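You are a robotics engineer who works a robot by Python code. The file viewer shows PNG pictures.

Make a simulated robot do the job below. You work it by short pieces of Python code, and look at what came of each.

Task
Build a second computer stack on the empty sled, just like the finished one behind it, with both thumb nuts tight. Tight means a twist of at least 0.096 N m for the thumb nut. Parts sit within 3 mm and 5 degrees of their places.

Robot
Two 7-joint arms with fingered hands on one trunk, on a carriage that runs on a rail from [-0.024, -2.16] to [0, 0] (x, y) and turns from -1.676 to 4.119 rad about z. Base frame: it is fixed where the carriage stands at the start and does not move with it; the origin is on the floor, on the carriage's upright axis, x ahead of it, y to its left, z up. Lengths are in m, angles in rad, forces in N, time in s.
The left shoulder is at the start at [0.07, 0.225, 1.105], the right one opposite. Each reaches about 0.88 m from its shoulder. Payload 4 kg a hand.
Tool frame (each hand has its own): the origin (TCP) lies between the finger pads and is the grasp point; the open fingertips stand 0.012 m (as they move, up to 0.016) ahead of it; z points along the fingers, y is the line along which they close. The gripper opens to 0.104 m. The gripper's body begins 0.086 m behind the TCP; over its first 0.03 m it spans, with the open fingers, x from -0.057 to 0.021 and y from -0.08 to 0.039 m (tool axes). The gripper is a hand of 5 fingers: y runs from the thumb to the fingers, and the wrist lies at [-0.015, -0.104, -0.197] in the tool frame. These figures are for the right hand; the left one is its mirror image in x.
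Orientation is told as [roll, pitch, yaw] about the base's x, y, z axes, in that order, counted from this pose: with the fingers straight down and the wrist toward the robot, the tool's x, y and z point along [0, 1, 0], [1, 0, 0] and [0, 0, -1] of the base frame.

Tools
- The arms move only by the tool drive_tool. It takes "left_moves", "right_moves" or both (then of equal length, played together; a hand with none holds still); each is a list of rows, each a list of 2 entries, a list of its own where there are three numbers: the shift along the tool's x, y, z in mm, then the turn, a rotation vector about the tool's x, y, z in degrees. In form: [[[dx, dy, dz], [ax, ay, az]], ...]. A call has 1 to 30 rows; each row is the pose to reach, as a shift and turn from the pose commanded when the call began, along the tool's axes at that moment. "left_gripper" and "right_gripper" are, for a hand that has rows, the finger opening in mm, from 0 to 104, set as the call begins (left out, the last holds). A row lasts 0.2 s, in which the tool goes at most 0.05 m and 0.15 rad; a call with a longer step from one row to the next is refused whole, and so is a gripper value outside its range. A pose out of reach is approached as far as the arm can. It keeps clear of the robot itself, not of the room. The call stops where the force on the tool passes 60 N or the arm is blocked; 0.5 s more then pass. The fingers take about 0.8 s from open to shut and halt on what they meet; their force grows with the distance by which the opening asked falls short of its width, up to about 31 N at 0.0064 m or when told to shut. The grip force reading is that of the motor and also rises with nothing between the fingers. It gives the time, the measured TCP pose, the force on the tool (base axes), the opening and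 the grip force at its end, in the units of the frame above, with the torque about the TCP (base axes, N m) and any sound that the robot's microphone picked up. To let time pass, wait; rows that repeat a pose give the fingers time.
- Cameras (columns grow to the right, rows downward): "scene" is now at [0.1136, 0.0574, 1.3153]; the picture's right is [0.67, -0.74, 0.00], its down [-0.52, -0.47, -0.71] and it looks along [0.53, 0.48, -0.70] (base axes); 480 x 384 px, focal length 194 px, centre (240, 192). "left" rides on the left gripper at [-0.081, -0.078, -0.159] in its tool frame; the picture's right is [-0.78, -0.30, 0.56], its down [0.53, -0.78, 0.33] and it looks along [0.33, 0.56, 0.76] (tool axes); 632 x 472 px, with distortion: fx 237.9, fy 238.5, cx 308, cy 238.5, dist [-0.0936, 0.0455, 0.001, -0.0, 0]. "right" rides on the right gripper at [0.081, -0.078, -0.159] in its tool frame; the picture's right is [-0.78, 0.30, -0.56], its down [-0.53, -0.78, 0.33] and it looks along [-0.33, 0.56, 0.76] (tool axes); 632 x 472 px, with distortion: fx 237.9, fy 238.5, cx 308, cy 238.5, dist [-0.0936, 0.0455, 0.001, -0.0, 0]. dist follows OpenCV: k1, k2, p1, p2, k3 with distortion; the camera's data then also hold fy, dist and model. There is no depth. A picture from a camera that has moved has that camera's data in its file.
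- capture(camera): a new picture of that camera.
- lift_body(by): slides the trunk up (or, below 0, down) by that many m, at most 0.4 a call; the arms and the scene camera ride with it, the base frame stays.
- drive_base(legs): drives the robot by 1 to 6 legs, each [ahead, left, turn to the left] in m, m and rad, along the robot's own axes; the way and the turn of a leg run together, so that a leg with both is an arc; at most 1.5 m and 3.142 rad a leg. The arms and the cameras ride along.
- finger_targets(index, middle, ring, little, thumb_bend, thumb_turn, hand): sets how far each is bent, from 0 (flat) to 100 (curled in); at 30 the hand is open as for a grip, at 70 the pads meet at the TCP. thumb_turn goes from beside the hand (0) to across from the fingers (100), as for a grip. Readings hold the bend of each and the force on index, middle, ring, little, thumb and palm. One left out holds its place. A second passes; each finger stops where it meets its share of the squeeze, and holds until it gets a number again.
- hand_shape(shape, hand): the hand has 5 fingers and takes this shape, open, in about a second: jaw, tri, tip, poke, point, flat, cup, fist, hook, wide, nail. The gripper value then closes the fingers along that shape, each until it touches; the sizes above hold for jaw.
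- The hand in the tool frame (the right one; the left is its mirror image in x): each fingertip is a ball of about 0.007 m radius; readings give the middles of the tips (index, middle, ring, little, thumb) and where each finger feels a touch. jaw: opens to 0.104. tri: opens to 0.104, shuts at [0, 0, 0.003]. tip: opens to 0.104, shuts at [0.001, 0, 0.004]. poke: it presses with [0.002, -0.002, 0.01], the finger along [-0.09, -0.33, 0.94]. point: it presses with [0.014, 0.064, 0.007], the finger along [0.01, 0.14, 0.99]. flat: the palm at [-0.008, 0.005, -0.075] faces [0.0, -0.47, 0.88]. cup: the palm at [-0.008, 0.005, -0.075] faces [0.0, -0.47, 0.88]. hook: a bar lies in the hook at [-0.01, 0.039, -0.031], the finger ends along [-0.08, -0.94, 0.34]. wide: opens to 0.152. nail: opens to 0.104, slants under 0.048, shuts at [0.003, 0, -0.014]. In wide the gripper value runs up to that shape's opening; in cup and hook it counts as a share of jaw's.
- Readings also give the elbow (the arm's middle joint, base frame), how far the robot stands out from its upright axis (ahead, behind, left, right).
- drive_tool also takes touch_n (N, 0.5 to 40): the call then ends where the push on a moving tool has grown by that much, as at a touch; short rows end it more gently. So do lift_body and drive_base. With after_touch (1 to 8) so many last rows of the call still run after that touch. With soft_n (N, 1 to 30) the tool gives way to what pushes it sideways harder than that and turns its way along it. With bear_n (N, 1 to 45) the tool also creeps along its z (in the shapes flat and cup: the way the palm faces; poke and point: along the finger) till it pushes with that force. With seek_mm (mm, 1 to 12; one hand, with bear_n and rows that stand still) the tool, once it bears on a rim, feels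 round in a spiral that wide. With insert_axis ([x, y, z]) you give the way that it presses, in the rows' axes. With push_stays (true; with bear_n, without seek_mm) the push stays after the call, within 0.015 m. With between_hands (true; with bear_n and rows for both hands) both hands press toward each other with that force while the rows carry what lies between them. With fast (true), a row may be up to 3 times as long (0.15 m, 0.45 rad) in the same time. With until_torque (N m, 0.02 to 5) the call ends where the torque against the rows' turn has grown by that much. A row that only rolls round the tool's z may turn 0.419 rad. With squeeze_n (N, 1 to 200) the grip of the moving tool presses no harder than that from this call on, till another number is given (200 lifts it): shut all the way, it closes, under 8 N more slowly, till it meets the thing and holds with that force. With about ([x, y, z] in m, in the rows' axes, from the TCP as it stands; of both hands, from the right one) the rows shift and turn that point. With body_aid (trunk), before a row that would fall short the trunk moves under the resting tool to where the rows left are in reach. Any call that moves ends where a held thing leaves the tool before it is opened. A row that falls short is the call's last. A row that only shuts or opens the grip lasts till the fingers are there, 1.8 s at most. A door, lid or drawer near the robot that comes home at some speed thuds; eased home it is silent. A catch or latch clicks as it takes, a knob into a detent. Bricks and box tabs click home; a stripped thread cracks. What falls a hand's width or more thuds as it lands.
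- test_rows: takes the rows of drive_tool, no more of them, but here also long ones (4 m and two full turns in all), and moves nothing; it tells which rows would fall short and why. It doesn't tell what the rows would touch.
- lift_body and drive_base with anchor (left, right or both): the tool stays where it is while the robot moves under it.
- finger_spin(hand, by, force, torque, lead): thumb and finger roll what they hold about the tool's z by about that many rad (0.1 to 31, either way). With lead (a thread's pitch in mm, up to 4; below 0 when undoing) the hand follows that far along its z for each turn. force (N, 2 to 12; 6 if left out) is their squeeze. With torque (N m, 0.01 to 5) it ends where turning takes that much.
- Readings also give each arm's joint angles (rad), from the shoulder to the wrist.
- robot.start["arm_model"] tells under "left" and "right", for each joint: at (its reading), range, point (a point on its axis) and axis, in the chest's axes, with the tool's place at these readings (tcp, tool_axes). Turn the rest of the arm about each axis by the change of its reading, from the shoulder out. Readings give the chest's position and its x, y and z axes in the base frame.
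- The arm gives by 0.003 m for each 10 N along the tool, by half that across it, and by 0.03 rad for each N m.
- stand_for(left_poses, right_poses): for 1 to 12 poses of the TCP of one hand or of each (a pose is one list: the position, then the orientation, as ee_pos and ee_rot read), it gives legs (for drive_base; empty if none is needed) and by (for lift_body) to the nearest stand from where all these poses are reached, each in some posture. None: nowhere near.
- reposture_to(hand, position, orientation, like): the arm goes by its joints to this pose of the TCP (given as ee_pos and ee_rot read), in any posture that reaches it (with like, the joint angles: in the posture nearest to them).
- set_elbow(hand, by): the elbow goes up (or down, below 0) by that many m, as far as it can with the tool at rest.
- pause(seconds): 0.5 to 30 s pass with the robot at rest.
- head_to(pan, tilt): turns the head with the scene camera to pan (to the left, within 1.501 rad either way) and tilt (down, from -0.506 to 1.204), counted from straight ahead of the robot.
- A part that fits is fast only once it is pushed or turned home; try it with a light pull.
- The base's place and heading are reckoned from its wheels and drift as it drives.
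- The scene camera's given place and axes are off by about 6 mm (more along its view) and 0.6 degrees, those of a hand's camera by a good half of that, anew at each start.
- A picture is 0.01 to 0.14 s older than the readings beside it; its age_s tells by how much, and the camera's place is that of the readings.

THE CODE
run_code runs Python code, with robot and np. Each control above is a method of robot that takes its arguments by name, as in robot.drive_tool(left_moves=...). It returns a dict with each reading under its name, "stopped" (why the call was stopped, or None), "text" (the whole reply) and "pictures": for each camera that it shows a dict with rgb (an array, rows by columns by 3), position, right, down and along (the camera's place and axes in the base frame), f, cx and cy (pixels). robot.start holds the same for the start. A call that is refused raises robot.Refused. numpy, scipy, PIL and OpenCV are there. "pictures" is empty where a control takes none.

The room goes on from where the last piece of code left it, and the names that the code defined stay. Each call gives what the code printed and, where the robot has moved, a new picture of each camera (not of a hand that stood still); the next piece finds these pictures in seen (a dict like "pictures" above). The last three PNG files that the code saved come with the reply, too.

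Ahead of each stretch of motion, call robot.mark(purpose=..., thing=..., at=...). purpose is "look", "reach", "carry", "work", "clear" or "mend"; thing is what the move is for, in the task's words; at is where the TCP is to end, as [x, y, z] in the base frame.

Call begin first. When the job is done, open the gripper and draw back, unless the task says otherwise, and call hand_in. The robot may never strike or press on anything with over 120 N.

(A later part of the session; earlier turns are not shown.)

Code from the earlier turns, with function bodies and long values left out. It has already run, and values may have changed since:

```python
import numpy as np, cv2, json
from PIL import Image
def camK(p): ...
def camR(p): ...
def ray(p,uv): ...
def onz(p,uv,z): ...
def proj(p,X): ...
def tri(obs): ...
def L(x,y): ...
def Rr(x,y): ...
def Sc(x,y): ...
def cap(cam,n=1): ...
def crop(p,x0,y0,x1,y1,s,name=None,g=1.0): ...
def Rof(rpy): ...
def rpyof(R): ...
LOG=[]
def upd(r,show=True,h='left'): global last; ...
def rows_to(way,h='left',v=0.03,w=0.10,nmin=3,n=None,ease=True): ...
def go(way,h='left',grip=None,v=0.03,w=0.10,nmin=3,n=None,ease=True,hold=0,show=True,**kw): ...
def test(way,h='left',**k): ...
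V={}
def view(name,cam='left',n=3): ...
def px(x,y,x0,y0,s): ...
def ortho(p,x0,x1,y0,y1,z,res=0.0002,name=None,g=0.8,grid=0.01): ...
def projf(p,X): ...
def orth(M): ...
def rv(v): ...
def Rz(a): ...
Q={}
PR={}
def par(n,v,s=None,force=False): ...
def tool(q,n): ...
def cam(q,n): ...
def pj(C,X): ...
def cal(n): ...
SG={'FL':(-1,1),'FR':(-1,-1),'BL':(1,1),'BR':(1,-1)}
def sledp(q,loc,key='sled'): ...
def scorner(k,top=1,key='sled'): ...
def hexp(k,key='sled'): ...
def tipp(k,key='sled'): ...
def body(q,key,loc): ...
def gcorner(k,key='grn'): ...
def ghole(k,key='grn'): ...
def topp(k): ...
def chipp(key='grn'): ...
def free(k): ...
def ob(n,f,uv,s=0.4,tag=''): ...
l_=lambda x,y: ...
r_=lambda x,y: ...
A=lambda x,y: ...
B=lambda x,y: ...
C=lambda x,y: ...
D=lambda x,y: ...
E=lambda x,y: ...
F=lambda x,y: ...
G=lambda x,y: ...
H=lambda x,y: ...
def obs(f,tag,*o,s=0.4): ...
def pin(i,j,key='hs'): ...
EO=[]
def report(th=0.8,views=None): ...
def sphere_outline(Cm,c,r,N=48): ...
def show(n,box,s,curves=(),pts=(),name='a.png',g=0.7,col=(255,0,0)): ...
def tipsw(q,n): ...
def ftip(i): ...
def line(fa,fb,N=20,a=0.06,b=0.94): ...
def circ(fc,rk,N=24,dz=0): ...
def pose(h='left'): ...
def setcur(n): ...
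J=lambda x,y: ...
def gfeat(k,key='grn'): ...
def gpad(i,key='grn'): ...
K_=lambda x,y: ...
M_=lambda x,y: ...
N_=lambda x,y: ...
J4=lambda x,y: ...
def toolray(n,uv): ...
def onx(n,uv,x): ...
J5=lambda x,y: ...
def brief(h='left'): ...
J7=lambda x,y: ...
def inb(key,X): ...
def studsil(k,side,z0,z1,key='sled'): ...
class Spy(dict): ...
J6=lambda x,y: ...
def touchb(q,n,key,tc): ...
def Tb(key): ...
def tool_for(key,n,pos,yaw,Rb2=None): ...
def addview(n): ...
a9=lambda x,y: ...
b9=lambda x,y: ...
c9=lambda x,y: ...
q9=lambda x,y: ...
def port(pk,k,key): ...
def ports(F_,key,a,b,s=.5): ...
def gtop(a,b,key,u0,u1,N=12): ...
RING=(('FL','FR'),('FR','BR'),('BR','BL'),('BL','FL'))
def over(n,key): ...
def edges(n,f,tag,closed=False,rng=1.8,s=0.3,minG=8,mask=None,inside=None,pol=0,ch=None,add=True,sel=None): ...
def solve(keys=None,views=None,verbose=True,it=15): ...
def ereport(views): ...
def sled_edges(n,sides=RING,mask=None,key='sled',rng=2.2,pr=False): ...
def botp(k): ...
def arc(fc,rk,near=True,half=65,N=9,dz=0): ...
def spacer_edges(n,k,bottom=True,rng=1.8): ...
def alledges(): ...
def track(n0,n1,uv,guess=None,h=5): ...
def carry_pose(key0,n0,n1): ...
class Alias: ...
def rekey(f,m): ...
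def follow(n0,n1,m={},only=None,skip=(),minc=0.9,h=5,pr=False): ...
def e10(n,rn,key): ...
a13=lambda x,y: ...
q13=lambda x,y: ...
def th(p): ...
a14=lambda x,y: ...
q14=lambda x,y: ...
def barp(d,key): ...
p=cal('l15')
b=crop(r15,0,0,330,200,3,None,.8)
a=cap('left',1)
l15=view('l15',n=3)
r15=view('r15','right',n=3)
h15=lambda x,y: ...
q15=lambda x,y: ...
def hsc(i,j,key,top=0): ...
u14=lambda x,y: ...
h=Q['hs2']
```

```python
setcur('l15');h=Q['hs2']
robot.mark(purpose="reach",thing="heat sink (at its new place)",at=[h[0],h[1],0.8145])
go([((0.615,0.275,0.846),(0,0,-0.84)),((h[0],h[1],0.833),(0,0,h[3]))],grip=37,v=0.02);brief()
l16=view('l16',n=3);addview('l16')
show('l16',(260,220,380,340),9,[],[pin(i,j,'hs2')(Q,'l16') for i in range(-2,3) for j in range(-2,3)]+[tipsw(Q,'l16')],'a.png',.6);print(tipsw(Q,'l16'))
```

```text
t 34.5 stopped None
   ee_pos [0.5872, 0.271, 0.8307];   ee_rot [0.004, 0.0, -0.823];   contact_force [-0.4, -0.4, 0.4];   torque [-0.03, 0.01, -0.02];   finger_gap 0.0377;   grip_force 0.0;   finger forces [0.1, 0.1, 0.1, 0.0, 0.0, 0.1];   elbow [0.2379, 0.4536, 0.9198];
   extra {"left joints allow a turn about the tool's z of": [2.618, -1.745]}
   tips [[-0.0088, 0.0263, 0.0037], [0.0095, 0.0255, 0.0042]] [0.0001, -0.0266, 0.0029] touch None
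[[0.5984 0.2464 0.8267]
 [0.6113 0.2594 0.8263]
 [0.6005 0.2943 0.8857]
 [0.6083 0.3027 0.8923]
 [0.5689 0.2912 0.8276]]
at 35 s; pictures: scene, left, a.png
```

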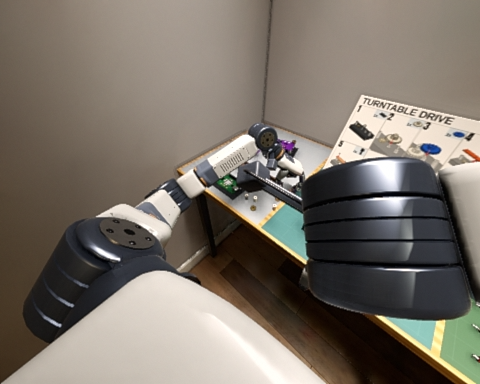

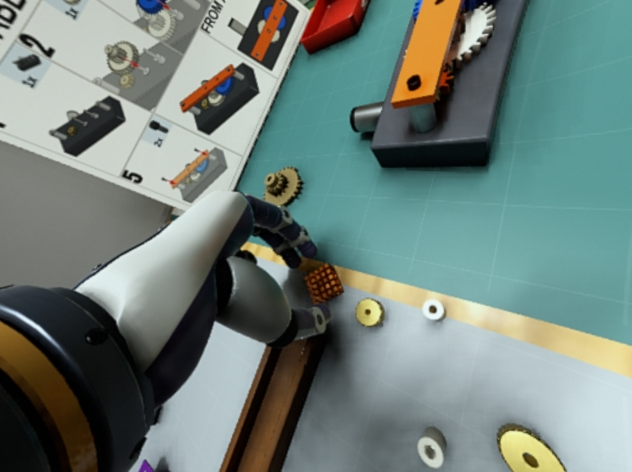

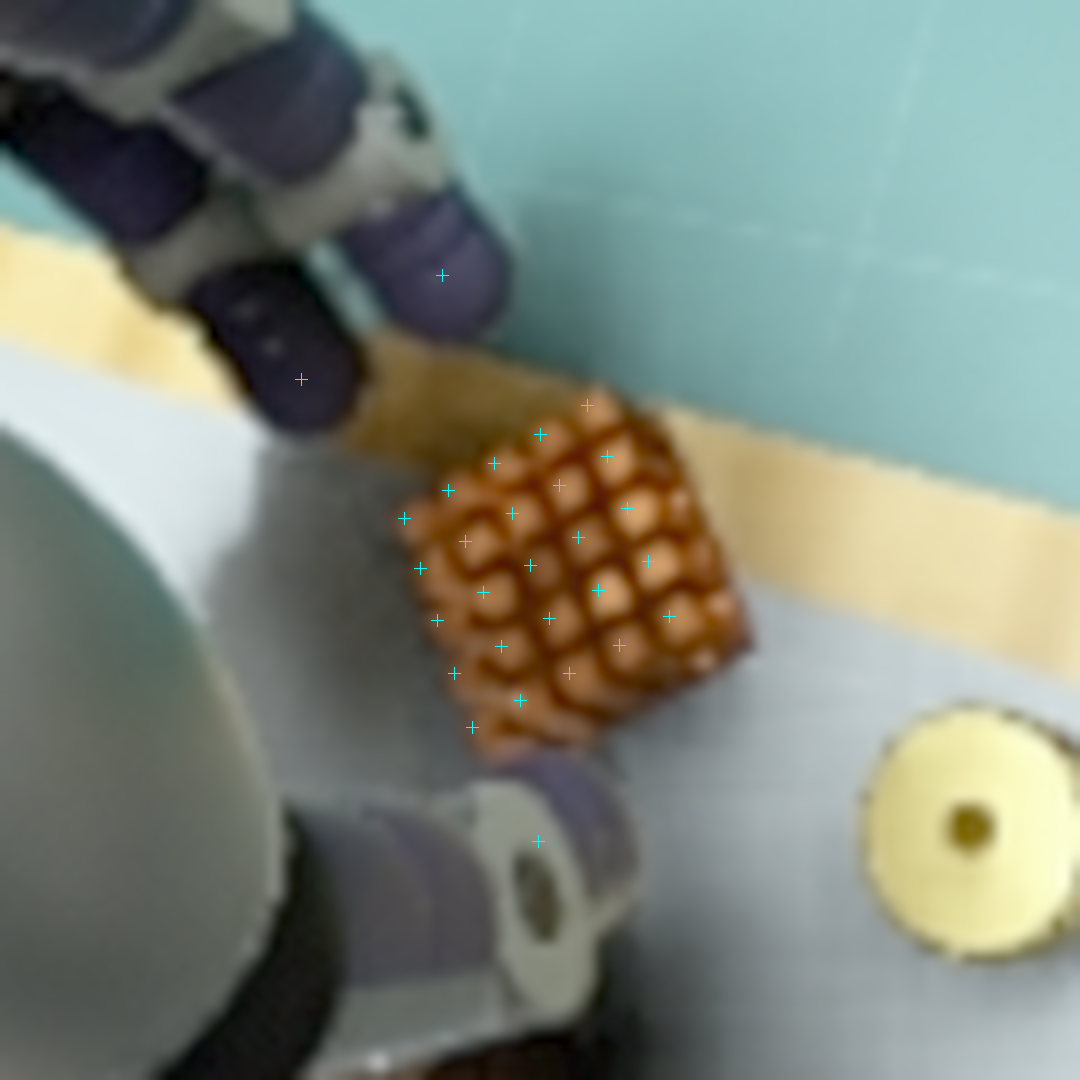

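```python
h16=lambda x,y:('l16',px(x,y,260,220,9))
for (i,j),xy in {(2,-2):(598,408),(1,-2):(616,459),(0,-2):(637,512),(-1,-2):(658,565),(-2,-2):(679,620),(1,-1):(569,488),(0,-1):(588,541),(-1,-1):(608,595),(0,0):(541,569),(-1,0):(560,621),(1,1):(477,545),(0,1):(494,596),(1,0):(523,517)}.items(): obs(pin(i,j,'hs2'),'pin',h16(*xy),s=.3)
obs(topp('nut2'),'nut2',h16(970,828),s=.3)
solve(['v_l16'],['l16'],verbose=False)
print(spacer_edges('l16','sp3',rng=2.2),spacer_edges('l16','sp2',rng=2.2))
solve(['v_l16','hs2','v_l15']);print(setcur('l16'))
h=Q['hs2']
go([((h[0],h[1],0.8138),(0,0,h[3]))],v=0.006,touch_n=3)
r=upd(robot.drive_tool(left_moves=[[[0,0,0],[0,0,0]]],left_gripper=15,squeeze_n=5));brief()
l17=view('l17',n=3);addview('l17')
show('l17',(260,220,380,340),9,[],[pin(i,j,'hs2')(Q,'l17') for i in range(-2,3) for j in range(-2,3)]+[tipsw(Q,'l17')],'a.png',.6);print(tipsw(Q,'l17'))
```

```text
((22, 0.23, 0.45), (12, -0.21, 0.37), (9, -0.11, 0.41)) ((24, -0.03, 0.28), (11, 0.45, 0.5), (9, 0.28, 0.24))
v_l16 [ 0.3 -0.   0.8  1.2 -2.  -1.3] +- [0.  0.1 0.2 1.8 1.6 0.7]
hs2 [ 587.3  269.5    0.  -823.6] +- [0.1 0.1 0.1 4.6]
v_l15 [ 0.3 -1.1 -0.6 -0.1 -0.5  0.3] +- [0.1 0.2 0.5 2.  2.  1.8]
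rms 0.92 157
(array([0.5873, 0.2717, 0.8313]), array([ 0.0062, -0.0001, -0.8242]))
t 35.8 stopped None
   ee_pos [0.5869, 0.2698, 0.8148];   ee_rot [-0.006, 0.001, -0.821];   contact_force [0.2, -0.1, 0.0];   torque [0.0, 0.02, 0.01];   finger_gap 0.0377;   grip_force 0.1;   finger forces [0.1, 0.0, 0.1, 0.0, 0.1, 0.0];   elbow [0.238, 0.449, 0.9149];
   extra {"left joints allow a turn about the tool's z of": [2.618, -1.745]}
t 36.8 stopped None
   ee_pos [0.5868, 0.2699, 0.8151];   ee_rot [-0.006, 0.001, -0.821];   contact_force [-0.1, 0.3, 0.2];   torque [-0.01, -0.01, -0.04];   finger_gap 0.0251;   grip_force 4.9;   finger forces [1.7, 1.7, 0.0, 0.0, 3.2, 0.1];   elbow [0.2381, 0.4498, 0.9136];
   extra {'left_mean force': [0.05, 0.11, 0.07], 'left_touch': [[-0.0088, 0.0137, 0.0038], [0.0078, 0.0143, 0.0043], None, None, [-0.0004, -0.0117, 0.0021]], 'right_mean force': [-0.17, 0.15, 0.17], "left joints allow a turn about the tool's z of": [2.618, -1.745]}
   tips [[-0.0077, 0.0201, 0.0038], [0.0087, 0.0205, 0.0044]] [0.0001, -0.0176, 0.002] touch [[-0.0088, 0.0137, 0.0038], [0.0078, 0.0143, 0.0043], None, None, [-0.0004, -0.0117, 0.0021]]
[[0.5948 0.2497 0.8109]
 [0.6071 0.2606 0.8102]
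 [0.6001 0.2917 0.8724]
 [0.6076 0.2998 0.8797]
 [0.5749 0.2826 0.8127]]
at 37 s; pictures: scene, left, a.png
```

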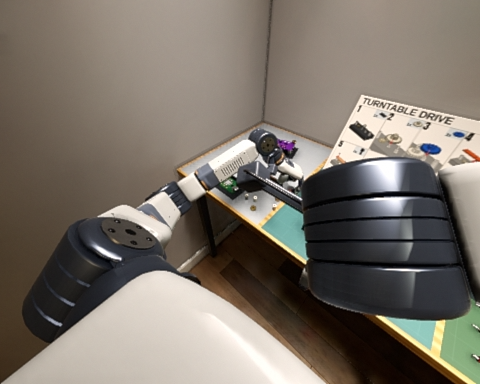

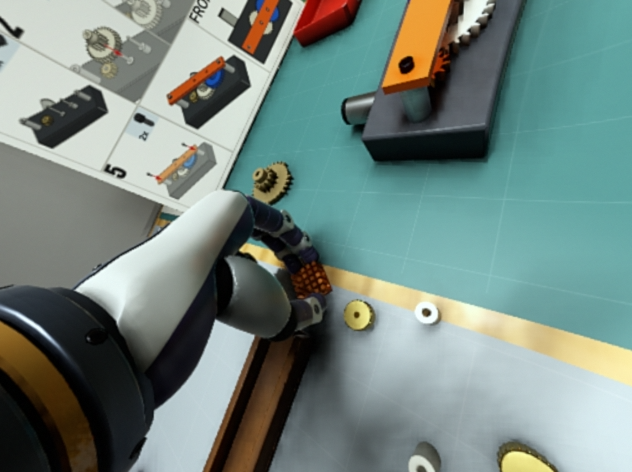

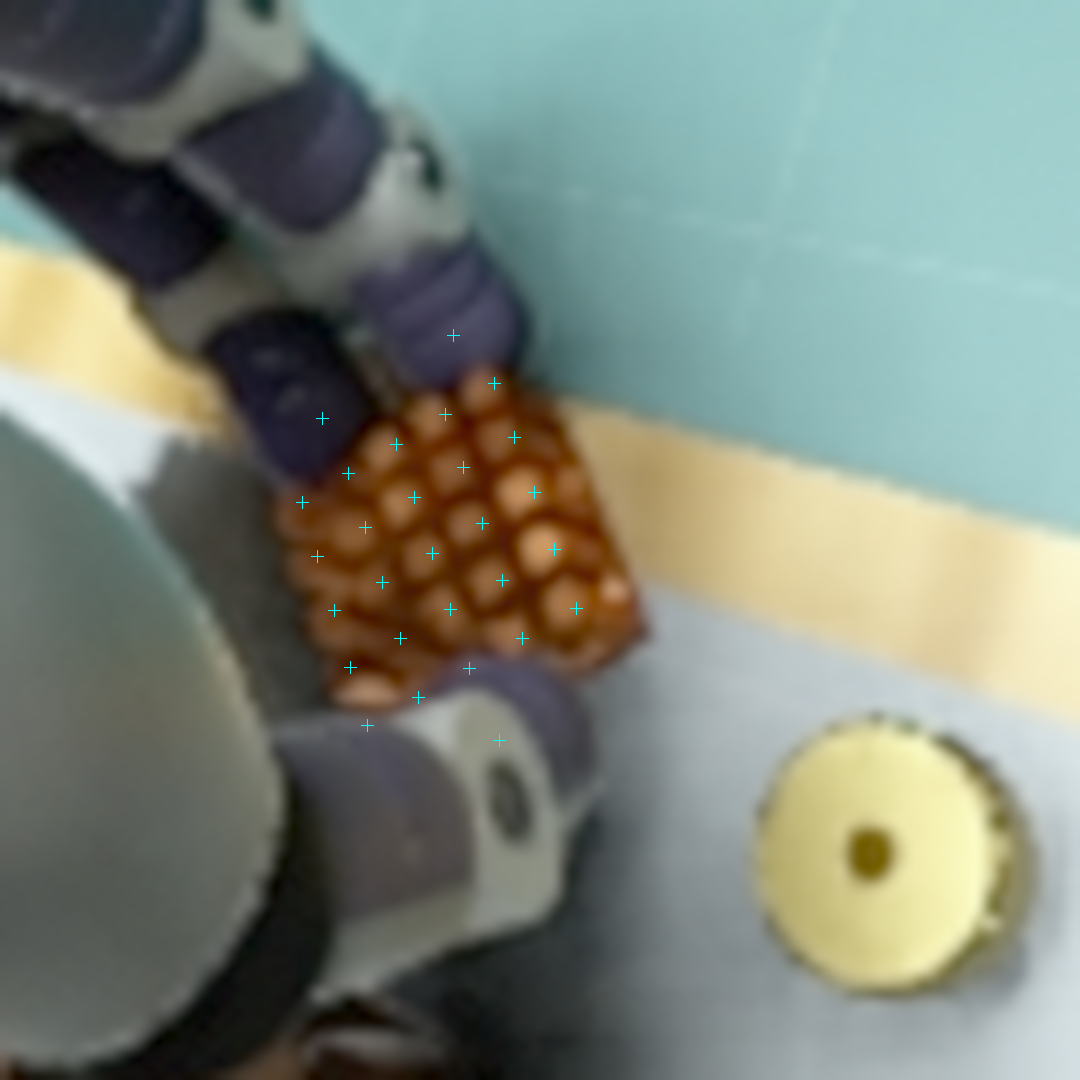

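```python
robot.mark(purpose="carry",thing="heat sink",at=[0.478,0.466,0.83])
t,R=pose()
go([(t+[0,0,0.008],None),(t+[-0.004,0.002,0.032],(0,0,-0.87))],n=4);brief()
l18=view('l18',n=3);addview('l18')
h17=lambda x,y:px(x,y,260,220,9)
P17={(2,-2):(484,387),(1,-2):(500,438),(0,-2):(521,491),(-1,-2):(541,546),(-2,-2):(563,602),(1,-1):(450,467),(0,-1):(467,523),(-1,-1):(487,578),(0,0):(419,553),(-1,0):(438,608),(1,0):(401,499),(2,-1):(431,415)}
for k,xy in P17.items():
    u,c=track('l17','l18',h17(*xy),h=4);print(k,(u-h17(*xy)).round(2),round(c,2),end='|')
crop(l18,260,220,380,340,9,'a.png',.6);
```

```text
t 38.1 stopped None
   ee_pos [0.5826, 0.2712, 0.8458];   ee_rot [-0.003, 0.001, -0.871];   contact_force [0.7, 0.1, 0.3];   torque [0.01, -0.01, 0.02];   finger_gap 0.024;   grip_force 4.5;   finger forces [1.9, 1.9, 0.0, 0.0, 3.9, 0.0];   elbow [0.2466, 0.4555, 0.9239];
   extra {'left_touch': [[-0.0084, 0.0136, 0.0047], [0.0083, 0.0137, 0.0042], None, None, [0.0001, -0.0115, 0.003]], "left joints allow a turn about the tool's z of": [2.618, -1.745]}
   tips [[-0.0088, 0.0203, 0.0045], [0.0078, 0.0181, 0.0035]] [-0.0003, -0.0171, 0.0033] touch [[-0.0084, 0.0136, 0.0047], [0.0083, 0.0137, 0.0042], None, None, [0.0001, -0.0115, 0.003]]
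(2, -2) [0.   0.05] 0.87|(1, -2) [0.36 0.25] 0.89|(0, -2) [0.28 0.33] 0.97|(-1, -2) [0.27 0.31] 0.97|(-2, -2) [0.14 0.22] 0.93|(1, -1) [0.34 0.27] 0.91|(0, -1) [0.34 0.36] 0.97|(-1, -1) [0.18 0.1 ] 0.96|(0, 0) [0.27 0.14] 0.96|(-1, 0) [0.1  0.09] 0.87|(1, 0) [0.38 0.05] 0.94|(2, -1) [-3.79 -3.34] 0.53|
at 38 s; pictures: scene, left, a.png
```

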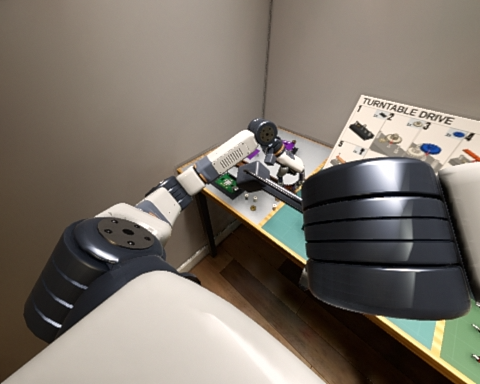

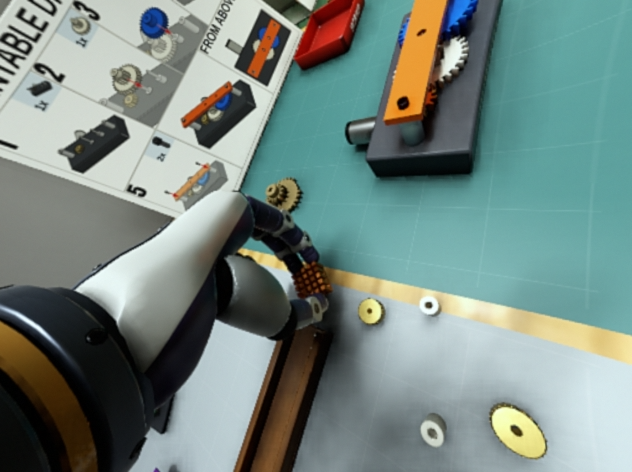

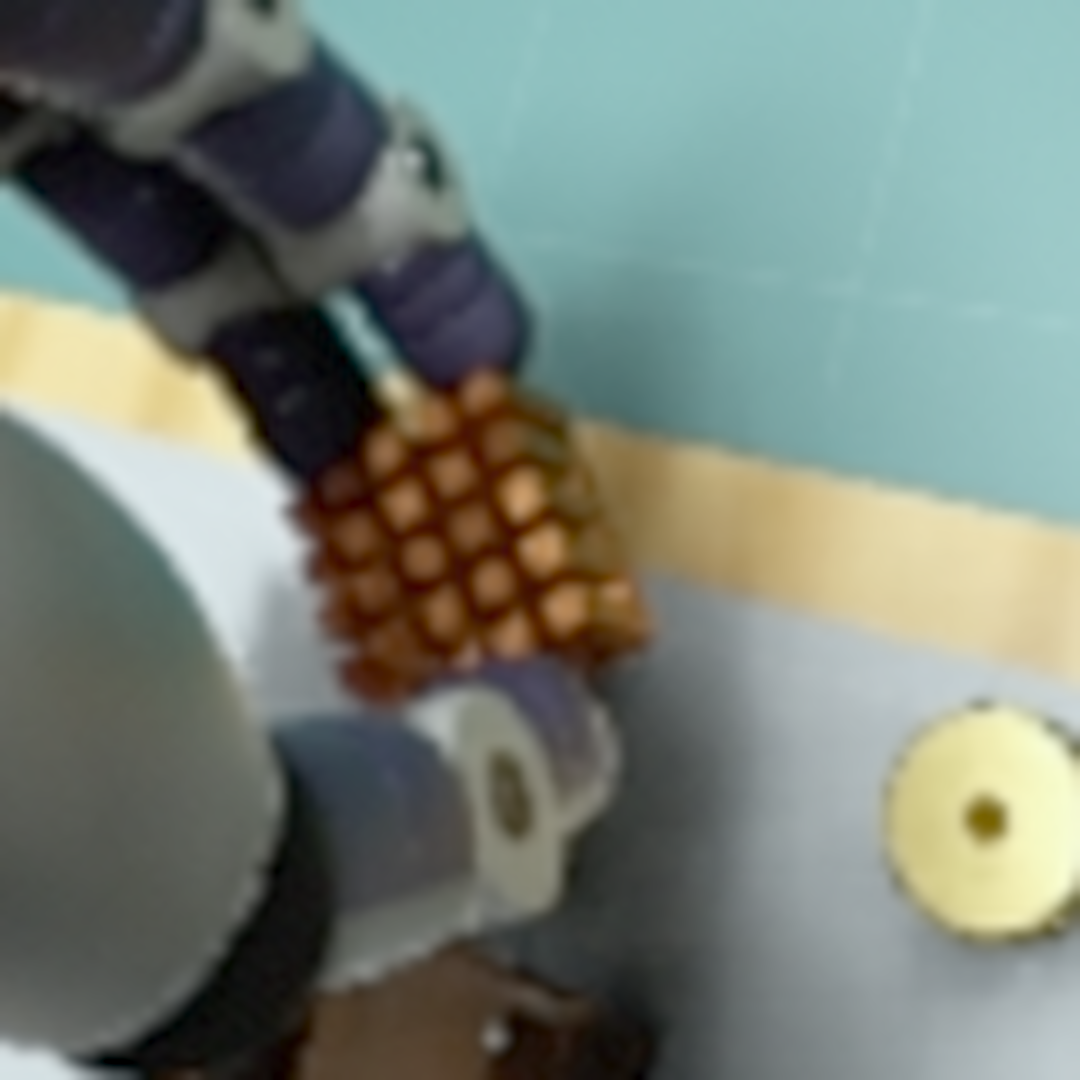

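```python
def kpin(i,j,key): return lambda q,n:body(q,key,[i*q['hsd'][0],j*q['hsd'][0],q['hsd'][1]])
def kc(i,j,key,top=0): return lambda q,n:body(q,key,[i*q['hsw'][0],j*q['hsw'][0],top*q['hsd'][1]])
h=Q['hs2'];par('k17',[h[0],h[1],Q['zt'][0],0,0,h[3]],[.01,.01,.0003,.01,.01,1],force=True)
for (i,j),xy in P17.items(): ob('l17',kpin(i,j,'k17'),h17(*xy),.3,'kpin')
ob('l17',kc(-1,-1,'k17'),h17(653,632),.5,'kb')
ob('l17',topp('nut2'),h17(870,853),.3,'nut2');solve(['v_l17'],['l17'],verbose=False)
print(spacer_edges('l17','sp3',rng=2.2),spacer_edges('l17','sp2',rng=2.2))
solve(['v_l17','k17'],['l17'])
b=carry_pose('k17','l17','l18');par('k18',b,[.01,.01,.0006,.02,.02,1],force=True)
P18={(2,-2):(484,390),(1,-2):(502,441),(0,-2):(523,494),(-1,-2):(543,549),(-2,-2):(564,606),(1,-1):(452,470),(0,-1):(470,526),(-1,-1):(490,580),(0,0):(421,555),(-1,0):(440,609),(1,0):(404,500),(2,0):(385,448),(1,1):(356,530),(0,1):(372,585),(-2,-1):(511,636)}
for (i,j),xy in P18.items(): ob('l18',kpin(i,j,'k18'),h17(*xy),.3,'kpin')
ob('l18',kc(-1,-1,'k18'),h17(657,636),.5,'kb')
solve(['k18'],['l18']);print(b)
chipw=chipp('gs')(Q,'l18')[0];print(chipw)
gy=Q['gs'][5]-np.pi/2
w1=tool_for('k18','l18',(0.545,0.33,0.856),-1.1);w2=tool_for('k18','l18',(0.484,0.452,0.854),gy+0.04);w3=tool_for('k18','l18',(chipw[0],chipw[1],0.8255),gy)
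setcur('l18');print(w3[0],rpyof(w3[1]));test([w1,w2,w3])
go([w1,w2,w3],v=0.022,w=0.08);brief()
l19=view('l19',n=3);addview('l19');r19=view('r19','right',n=3);addview('r19')
crop(l19,240,210,400,370,7,'a.png',.6);crop(r19,0,0,130,125,9,'b.png',.7);
```

```text
((19, -0.02, 1.33), (5, -0.24, 0.84), (7, 0.87, 0.89)) ((7, -1.03, 0.55), (2, -0.8, 0.6), (8, -0.57, 0.95))
v_l17 [-0.1 -1.6  0.   1.4 -1.3 -3. ] +- [0.  0.1 0.3 1.8 1.8 1. ]
k17 [ 588.5  268.3  801.1    1.3    4.8 -808.5] +- [0.3 0.2 0.3 9.3 9.  9.4]
rms 0.77 76
k18 [ 583.9  271.5  831.9    3.2   14.7 -857.2] +- [ 0.5  0.2  0.5 13.8 12.8  7.8]
rms 0.48 32
[ 0.584   0.2713  0.8322  0.0011  0.0054 -0.8556]
[0.4785 0.4659 0.8161]
[0.477  0.467  0.8394] [-0.0065 -0.0135 -1.6023]
every row is in reach
left fingertips at the last pose, as now bent (base frame): [[0.468, 0.447, 0.836], [0.485, 0.448, 0.836], [0.503, 0.472, 0.904], [0.515, 0.473, 0.909], [0.478, 0.485, 0.837]]
t 41.5 stopped None
   ee_pos [0.4764, 0.4665, 0.8394];   ee_rot [-0.009, -0.014, -1.598];   contact_force [0.8, 0.6, -0.4];   torque [-0.05, -0.02, 0.0];   finger_gap 0.024;   grip_force 5.3;   finger forces [1.8, 1.9, 0.0, 0.0, 3.9, 0.0];   elbow [0.1844, 0.5222, 0.9841];
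   extra {'left_touch': [[-0.0088, 0.0141, 0.0049], [0.0082, 0.0149, 0.0046], None, None, [-0.0003, -0.0115, 0.003]], "left joints allow a turn about the tool's z of": [1.571, -4.712]}
   tips [[-0.0088, 0.0203, 0.0045], [0.0078, 0.0181, 0.0035]] [-0.0003, -0.0171, 0.0033] touch [[-0.0088, 0.0141, 0.0049], [0.0082, 0.0149, 0.0046], None, None, [-0.0003, -0.0115, 0.003]]
at 41 s; pictures: scene, left, a.png, b.png
```

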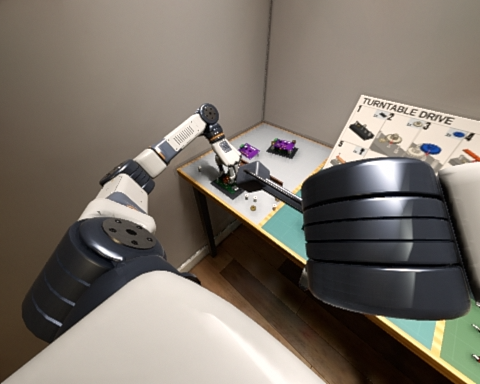

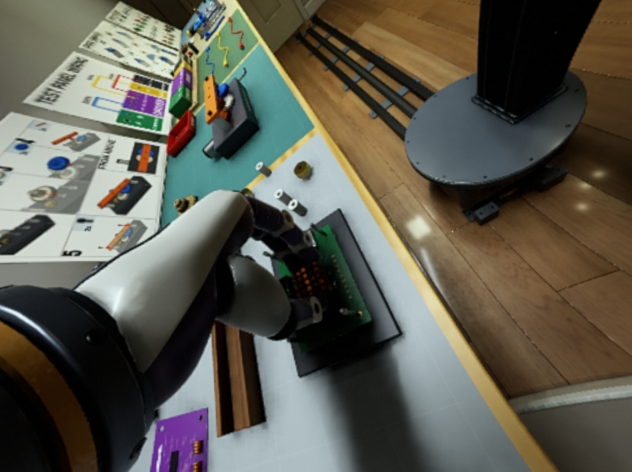

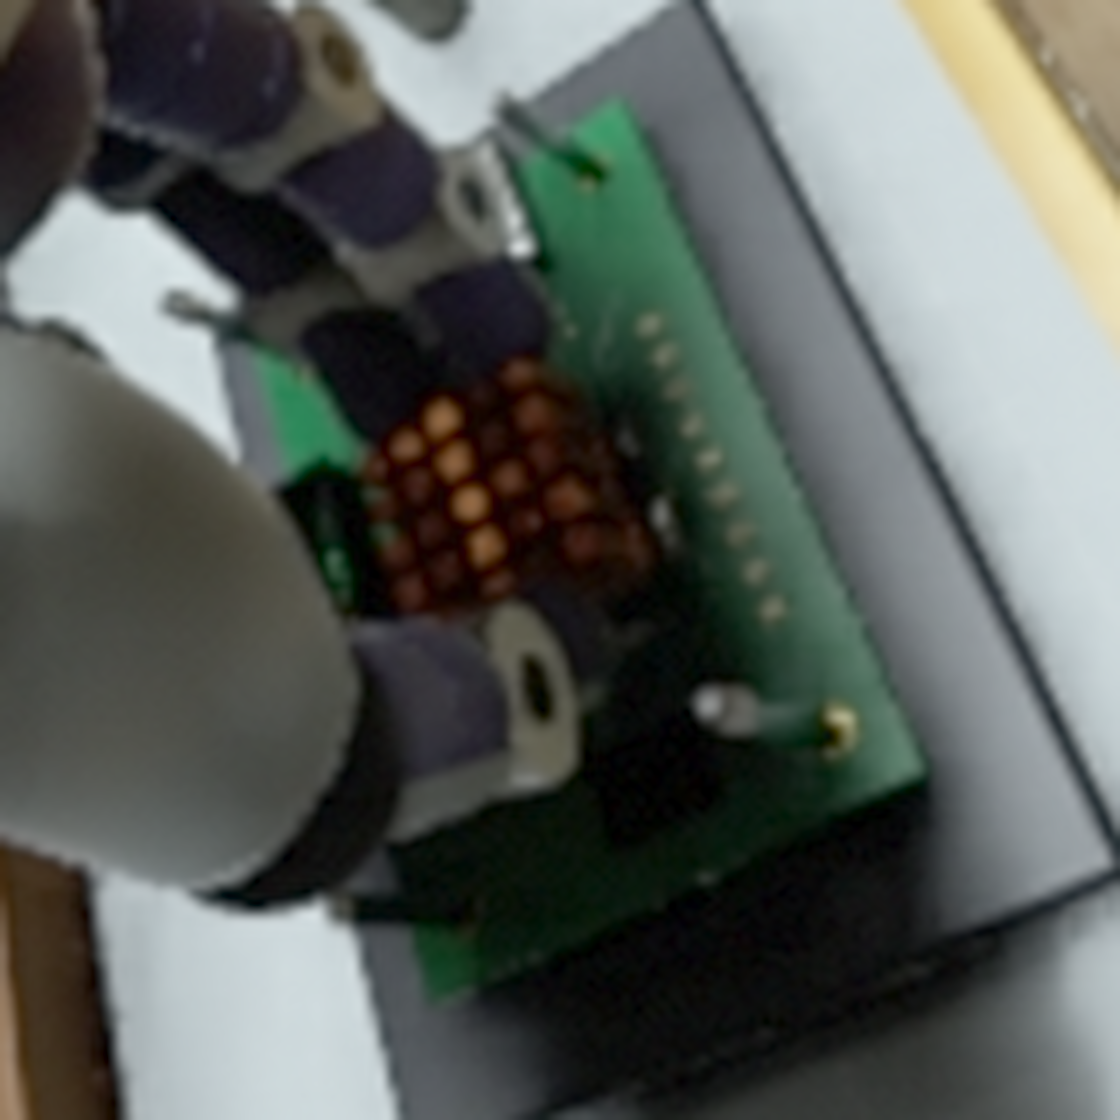

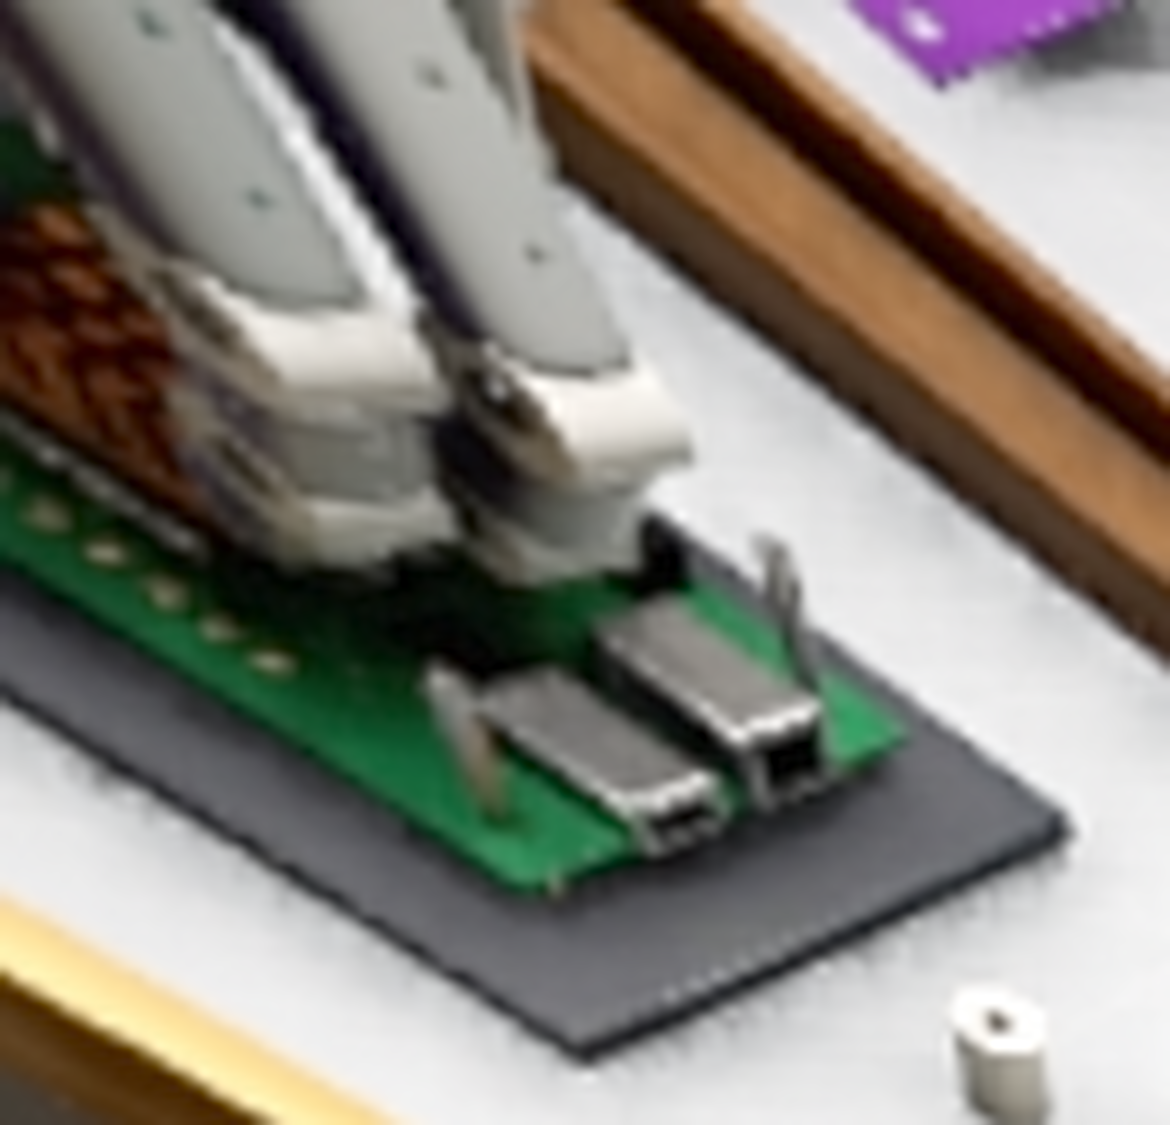

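```python
a19=lambda x,y:('l19',px(x,y,240,210,7))
obs(tipp('FL'),'tFL',a19(712,706),s=.6);obs(tipp('FR'),'tFR',a19(505,101),s=.6);obs(tipp('BR'),'tBR',a19(175,301),s=.6)
obs(gcorner('FR','gs'),'gFR',a19(619,93),s=.5);obs(gcorner('FL','gs'),'gFL',a19(927,774),s=.5);obs(gcorner('BL','gs'),'gBL',a19(435,1004),s=.6)
for i,xy in enumerate([(649,323),(663,357),(678,391),(692,426),(707,461),(722,497),(738,534),(754,571),(770,608)]): obs(gpad(i,'gs'),'pad',a19(*xy),s=.3)
solve(['v_l19'],['l19'])
def e19(n):
    sled_edges(n,RING[:1]);sled_edges(n,RING[3:]);sled_edges(n,RING[1:2],mask=lambda uv:uv[:,0]>318);sled_edges(n,RING[2:3],mask=lambda uv:uv[:,1]>347)
    c=Q['gs'][:3]
    print(edges(n,gtop('FR','FL','gs',.05,.95,20),'gF',inside=c,pol=-1,ch=[-.5,1,-.5],s=.5,minG=4))
    for k in '123': print(spacer_edges(n,'sp'+k))
e19('l19')
b=carry_pose('k18','l18','l19');par('k19',b,[.01,.01,.0005,.012,.012,1],force=True)
for (i,j),xy in {(2,0):(442,415),(1,0):(455,459),(0,0):(470,502),(-1,0):(485,545),(2,1):(404,447),(2,-2):(518,372),(0,-1):(508,478),(-1,-2):(565,497),(-2,-2):(580,540),(1,1):(418,483),(-1,1):(446,569)}.items(): obs(kpin(i,j,'k19'),'kpin',a19(*xy),s=.35)
print(follow('r14','r19',h=4,skip=('sm','chip')));sled_edges('r19',RING[:2])
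EO[:]=[o for o in EO if o[0]!='l17'];print(spacer_edges('l17','sp3',rng=2.5),spacer_edges('l17','sp2',rng=2.5))
solve(verbose=['m_left','zt','sled','gs','v_l19','v_l17','k17','k19','pat','studh','chip','bar']);report(.7,['l19']);ereport(['l19','l17'])
chipw=chipp('gs')(Q,'l19')[0];print(b,(Q['k19'][:3]-chipw)*1000,Q['k19'][5]+np.pi/2-Q['gs'][5])
show('l19',(240,195,410,385),6,over('l19','gs'),[tipp(k)(Q,'l9') for k in SG]+[kc(i,j,'k19')(Q,'l19') for i in(-1,1) for j in(-1,1)],'a.png',.45);
```

```text
v_l19 [-0.3 -1.3  0.   0.9 -0.2  0.3] +- [0.2 0.3 0.5 1.9 2.  1.8]
rms 1.02 30
(20, 0.36, 0.08)
((24, 0.15, 0.43), (12, -0.28, 0.65), (9, 0.32, 0.32))
((24, 0.2, 0.4), (12, -0.24, 0.7), (9, -0.29, 0.55))
((24, 0.38, 0.36), (12, -0.16, 0.51), (9, 0.34, 0.16))
7
((23, 0.22, 0.19), (12, -0.07, 0.17), (9, 0.17, 0.23)) ((10, -0.11, 0.07), (4, 0.05, 0.18), (9, 0.14, 0.16))
m_left [-0.2 -0.6  4.5 -0.1  0.2 -8. ] +- [0.5 0.3 0.5 1.4 1.1 1.4]
zt [800.9] +- [0.4]
sled [481.6 460.2 -27.2] +- [0.4 0.5 1.9]
pat [25.8 39.8] +- [0.1 0.1]
studh [31.1 37.1] +- [0.3 0.3]
chip [-2.9  5.9  1.3] +- [0.1 0.1 0.2]
gs [481.3 460.2 815.2   0.4  -0.2 -17.8] +- [0.4 0.5 0.4 1.9 1.9 2.7]
bar [14.6  3.2] +- [0.1 0.3]
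v_l17 [-0.1 -1.1 -0.1  1.6 -0.9 -2.4] +- [0.4 0.4 0.3 1.8 1.8 0.9]
k17 [ 588.8  268.8  801.1    1.8    3.8 -808.4] +- [0.6 0.5 0.3 9.3 9.  9.6]
v_l19 [-0.4 -1.1  0.4  0.6 -1.6 -0. ] +- [0.5 0.6 0.3 1.3 1.7 0.8]
k19 [  477.6   464.7   824.6     1.2     0.9 -1575.9] +- [ 0.5  0.7  0.5 10.8 10.5  9.7]
rms 0.91 3971
l19 tFL [-0.6  -0.39]
l19 tFR [-0.44  1.19]
l19 tBR [-0.63  0.39]
l19 gFL [-0.23 -0.91]
l19 gBL [-1.05  0.39]
l19 sFLFR 20 -0.02 0.1 | l19 sBLFL 6 -0.25 0.43 | l19 sFRBR 5 -0.33 0.06 | l19 sBRBL 3 0.23 0.08 | l19 gF 20 0.07 0.08 | l19 sp1o 24 0.03 0.17 | l19 sp1i 12 0.17 0.31 | l19 sp1b 9 -0.01 0.29 | l19 sp2o 24 0.09 0.26 | l19 sp2i 12 0.12 0.32 | l19 sp2b 9 0.6 0.59 | l19 sp3o 24 0.26 0.18 | l19 sp3i 12 0.04 0.13 | l19 sp3b 9 -0.03 0.18 | l17 sp3o 23 0.1 0.21 | l17 sp3i 12 -0.02 0.14 | l17 sp3b 9 -0.23 0.24 | l17 sp2o 10 -0.16 0.08 | l17 sp2i 4 -0.19 0.17 | l17 sp2b 9 -0.22 0.16 | 
[ 0.4774  0.4646  0.8246 -0.0018  0.0011 -1.583 ] [-0.9437 -1.4881  8.1548] 0.012704633377413899
at 41 s; pictures: a.png
```

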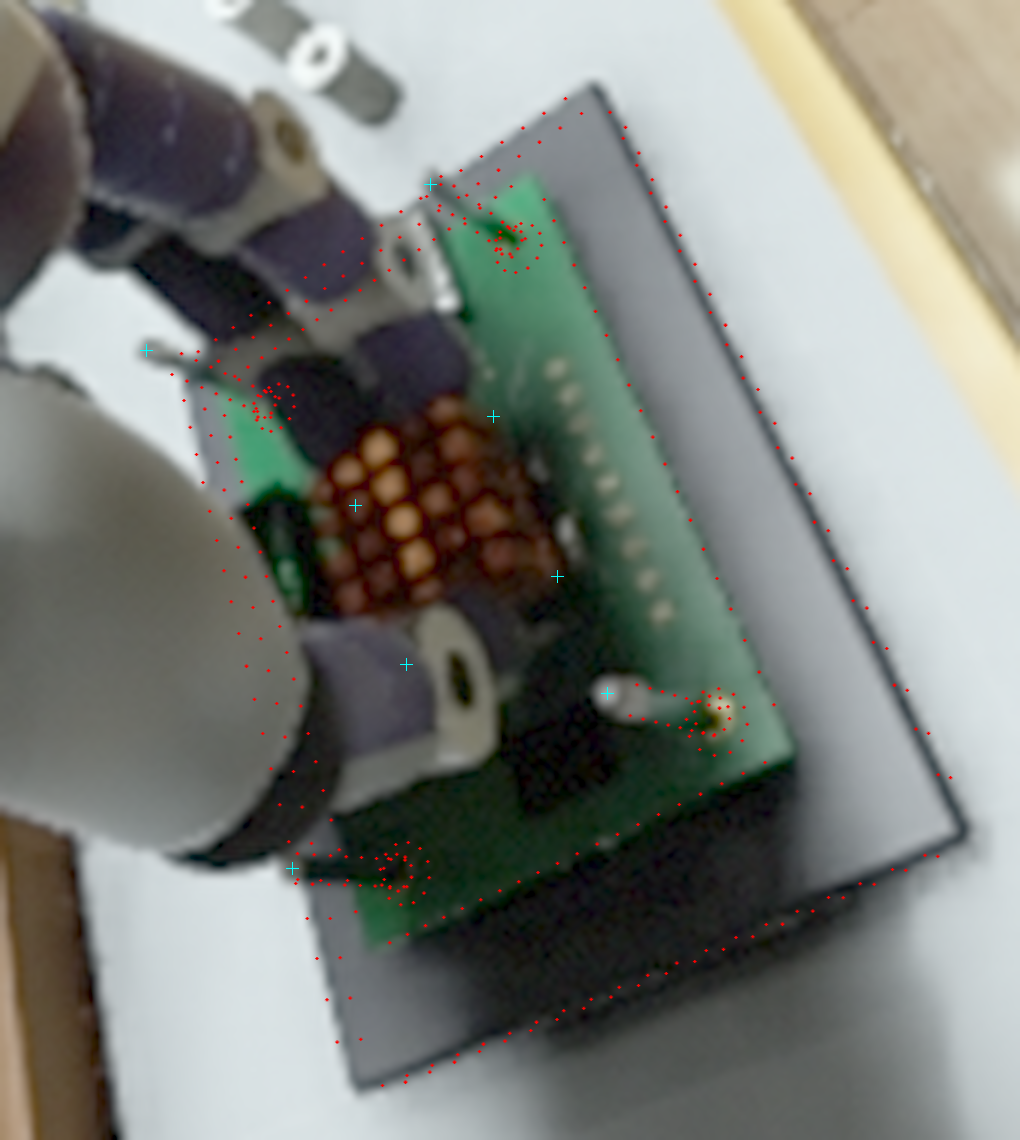

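```python
setcur('l19');gy=Q['gs'][5]-np.pi/2-0.002
go([tool_for('k19','l19',(chipw[0],chipw[1],0.8208),gy)],n=3)
def relook(n0,n1,k0,k1,efn,prior=[.01,.01,.0004,.01,.01,1],skip=(),nav=3,h=4,minc=.9):
    view(n1,n=nav);addview(n1)
    m={}
    if k0:
        par(k1,carry_pose(k0,n0,n1),prior,force=True);m={k0:k1}
    c=follow(n0,n1,m,h=h,skip=skip,minc=minc)
    ks=['v_'+n1]+([k1] if k0 else [])
    solve(ks,[n1],verbose=False);efn(n1);solve(ks,[n1],verbose=False)
    if k0:
        b=carry_pose(k0,n0,n1);PR[k1]=(b,PR[k1][1])
    solve(ks,[n1]);print('tracked',c)
relook('l19','l20','k19','k20',e19);report(.7,['l20'])
print((Q['k20'][:3]-chipw)*1000,Q['k20'][5]+np.pi/2-Q['gs'][5])
```

```text
t 42.5 stopped None
   ee_pos [0.4787, 0.4683, 0.8362];   ee_rot [-0.007, -0.016, -1.615];   contact_force [0.8, -0.9, -0.4];   torque [-0.05, -0.03, -0.01];   finger_gap 0.024;   grip_force 5.3;   finger forces [1.9, 1.9, 0.1, 0.0, 3.8, 0.0];   elbow [0.1858, 0.5183, 0.9799];
   extra {'left_touch': [[-0.0091, 0.0135, 0.0031], [0.0087, 0.0145, 0.0044], None, None, [-0.0005, -0.0128, 0.0032]], "left joints allow a turn about the tool's z of": [1.571, -4.712]}
(20, 0.29, 0.14)
((24, 0.21, 0.22), (12, -0.37, 0.39), (9, 0.12, 0.1))
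((24, 0.35, 0.15), (12, -0.11, 0.25), (7, -0.87, 0.48))
((24, 0.33, 0.2), (12, -0.15, 0.17), (9, -0.04, 0.17))
v_l20 [-0.4  0.3 -0.1  2.5 -0.7  0.8] +- [0.1 0.1 0.2 0.9 1.6 0.5]
k20 [  479.8   467.3   821.1     0.7     1.8 -1596.3] +- [0.3 0.3 0.4 9.4 9.1 9.9]
rms 0.83 237
tracked 25
l20 tFR [-0.73  0.57]
l20 gFL [-0.6  -0.88]
l20 gBL [-1.32 -0.36]
[1.2502 1.089  4.6065] -0.00765931716723256
at 42 s; pictures: scene, left
```

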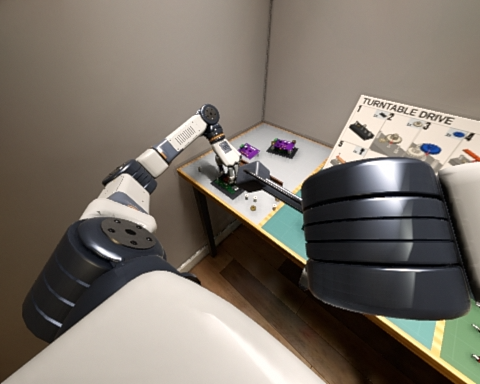

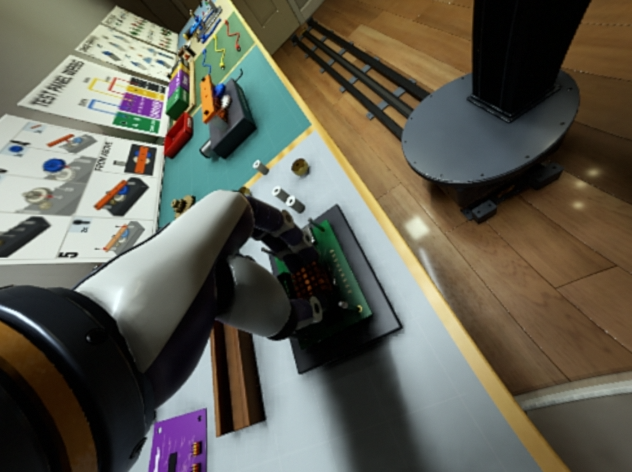

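```python
setcur('l20');gy=Q['gs'][5]-np.pi/2
go([tool_for('k20','l20',(chipw[0],chipw[1],0.8203),gy),tool_for('k20','l20',(chipw[0],chipw[1],0.8158),gy)],v=0.0012,n=6,ease=False,touch_n=2.5);brief()
relook('l20','l21','k20','k21',e19,prior=[.01,.01,.001,.02,.02,1]);report(.7,['l21'])
print((Q['k21'][:3]-chipw)*1000,Q['k21'][5]+np.pi/2-Q['gs'][5])
for (i,j) in((2,0),(1,0),(0,0),(-1,0)):
    u=pj(cam(Q,'l20'),kpin(i,j,'k20')(Q,'l20'))[0];print((track('l20','l21',u,h=4)[0]-u).round(2),end=' ')
r21=view('r21','right',n=3);addview('r21')
crop(V['l21'],270,230,370,330,10,'a.png',.45);crop(r21,0,10,70,90,12,'b.png',.6);
```

```text
t 43.9 stopped None
   ee_pos [0.477, 0.4688, 0.8336];   ee_rot [-0.007, -0.015, -1.605];   contact_force [-0.2, 0.3, 1.2];   torque [-0.01, 0.0, -0.02];   finger_gap 0.024;   grip_force 4.9;   finger forces [2.0, 1.9, 0.0, 0.0, 3.8, 0.1];   elbow [0.1857, 0.521, 0.9773];
   extra {'left_touch': [[-0.009, 0.0148, 0.0048], [0.0082, 0.0137, 0.0046], None, None, [0.0, -0.0109, 0.0029]], "left joints allow a turn about the tool's z of": [1.571, -4.712]}
   tips [[-0.0088, 0.0203, 0.0045], [0.0078, 0.0181, 0.0035]] [-0.0003, -0.0171, 0.0033] touch [[-0.009, 0.0148, 0.0048], [0.0082, 0.0137, 0.0046], None, None, [0.0, -0.0109, 0.0029]]
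(20, 0.27, 0.16)
((24, 0.2, 0.21), (12, -0.32, 0.25), (9, 0.1, 0.13))
((24, 0.15, 0.32), (12, -0.27, 0.25), (5, -1.04, 0.29))
((24, 0.23, 0.26), (12, -0.24, 0.18), (9, -0.08, 0.2))
v_l21 [-0.7 -0.6 -0.5  1.8 -0.6  0.2] +- [0.1 0.1 0.2 0.8 1.6 0.5]
k21 [  478.1   465.9   818.      7.6    -1.7 -1598.7] +- [ 0.5  0.6  0.9 16.9 16.1 11.1]
rms 0.85 230
tracked 23
l21 tFR [-0.76  0.51]
l21 gFL [-0.43 -0.93]
l21 gBL [-1.36 -0.33]
[-0.3937 -0.29    1.4791] -0.010099620901368178
[-0.37 -0.22] [-0.28 -0.27] [-0.05 -0.16] [-0.26  0.05]
at 44 s; pictures: scene, left, a.png, b.png
```

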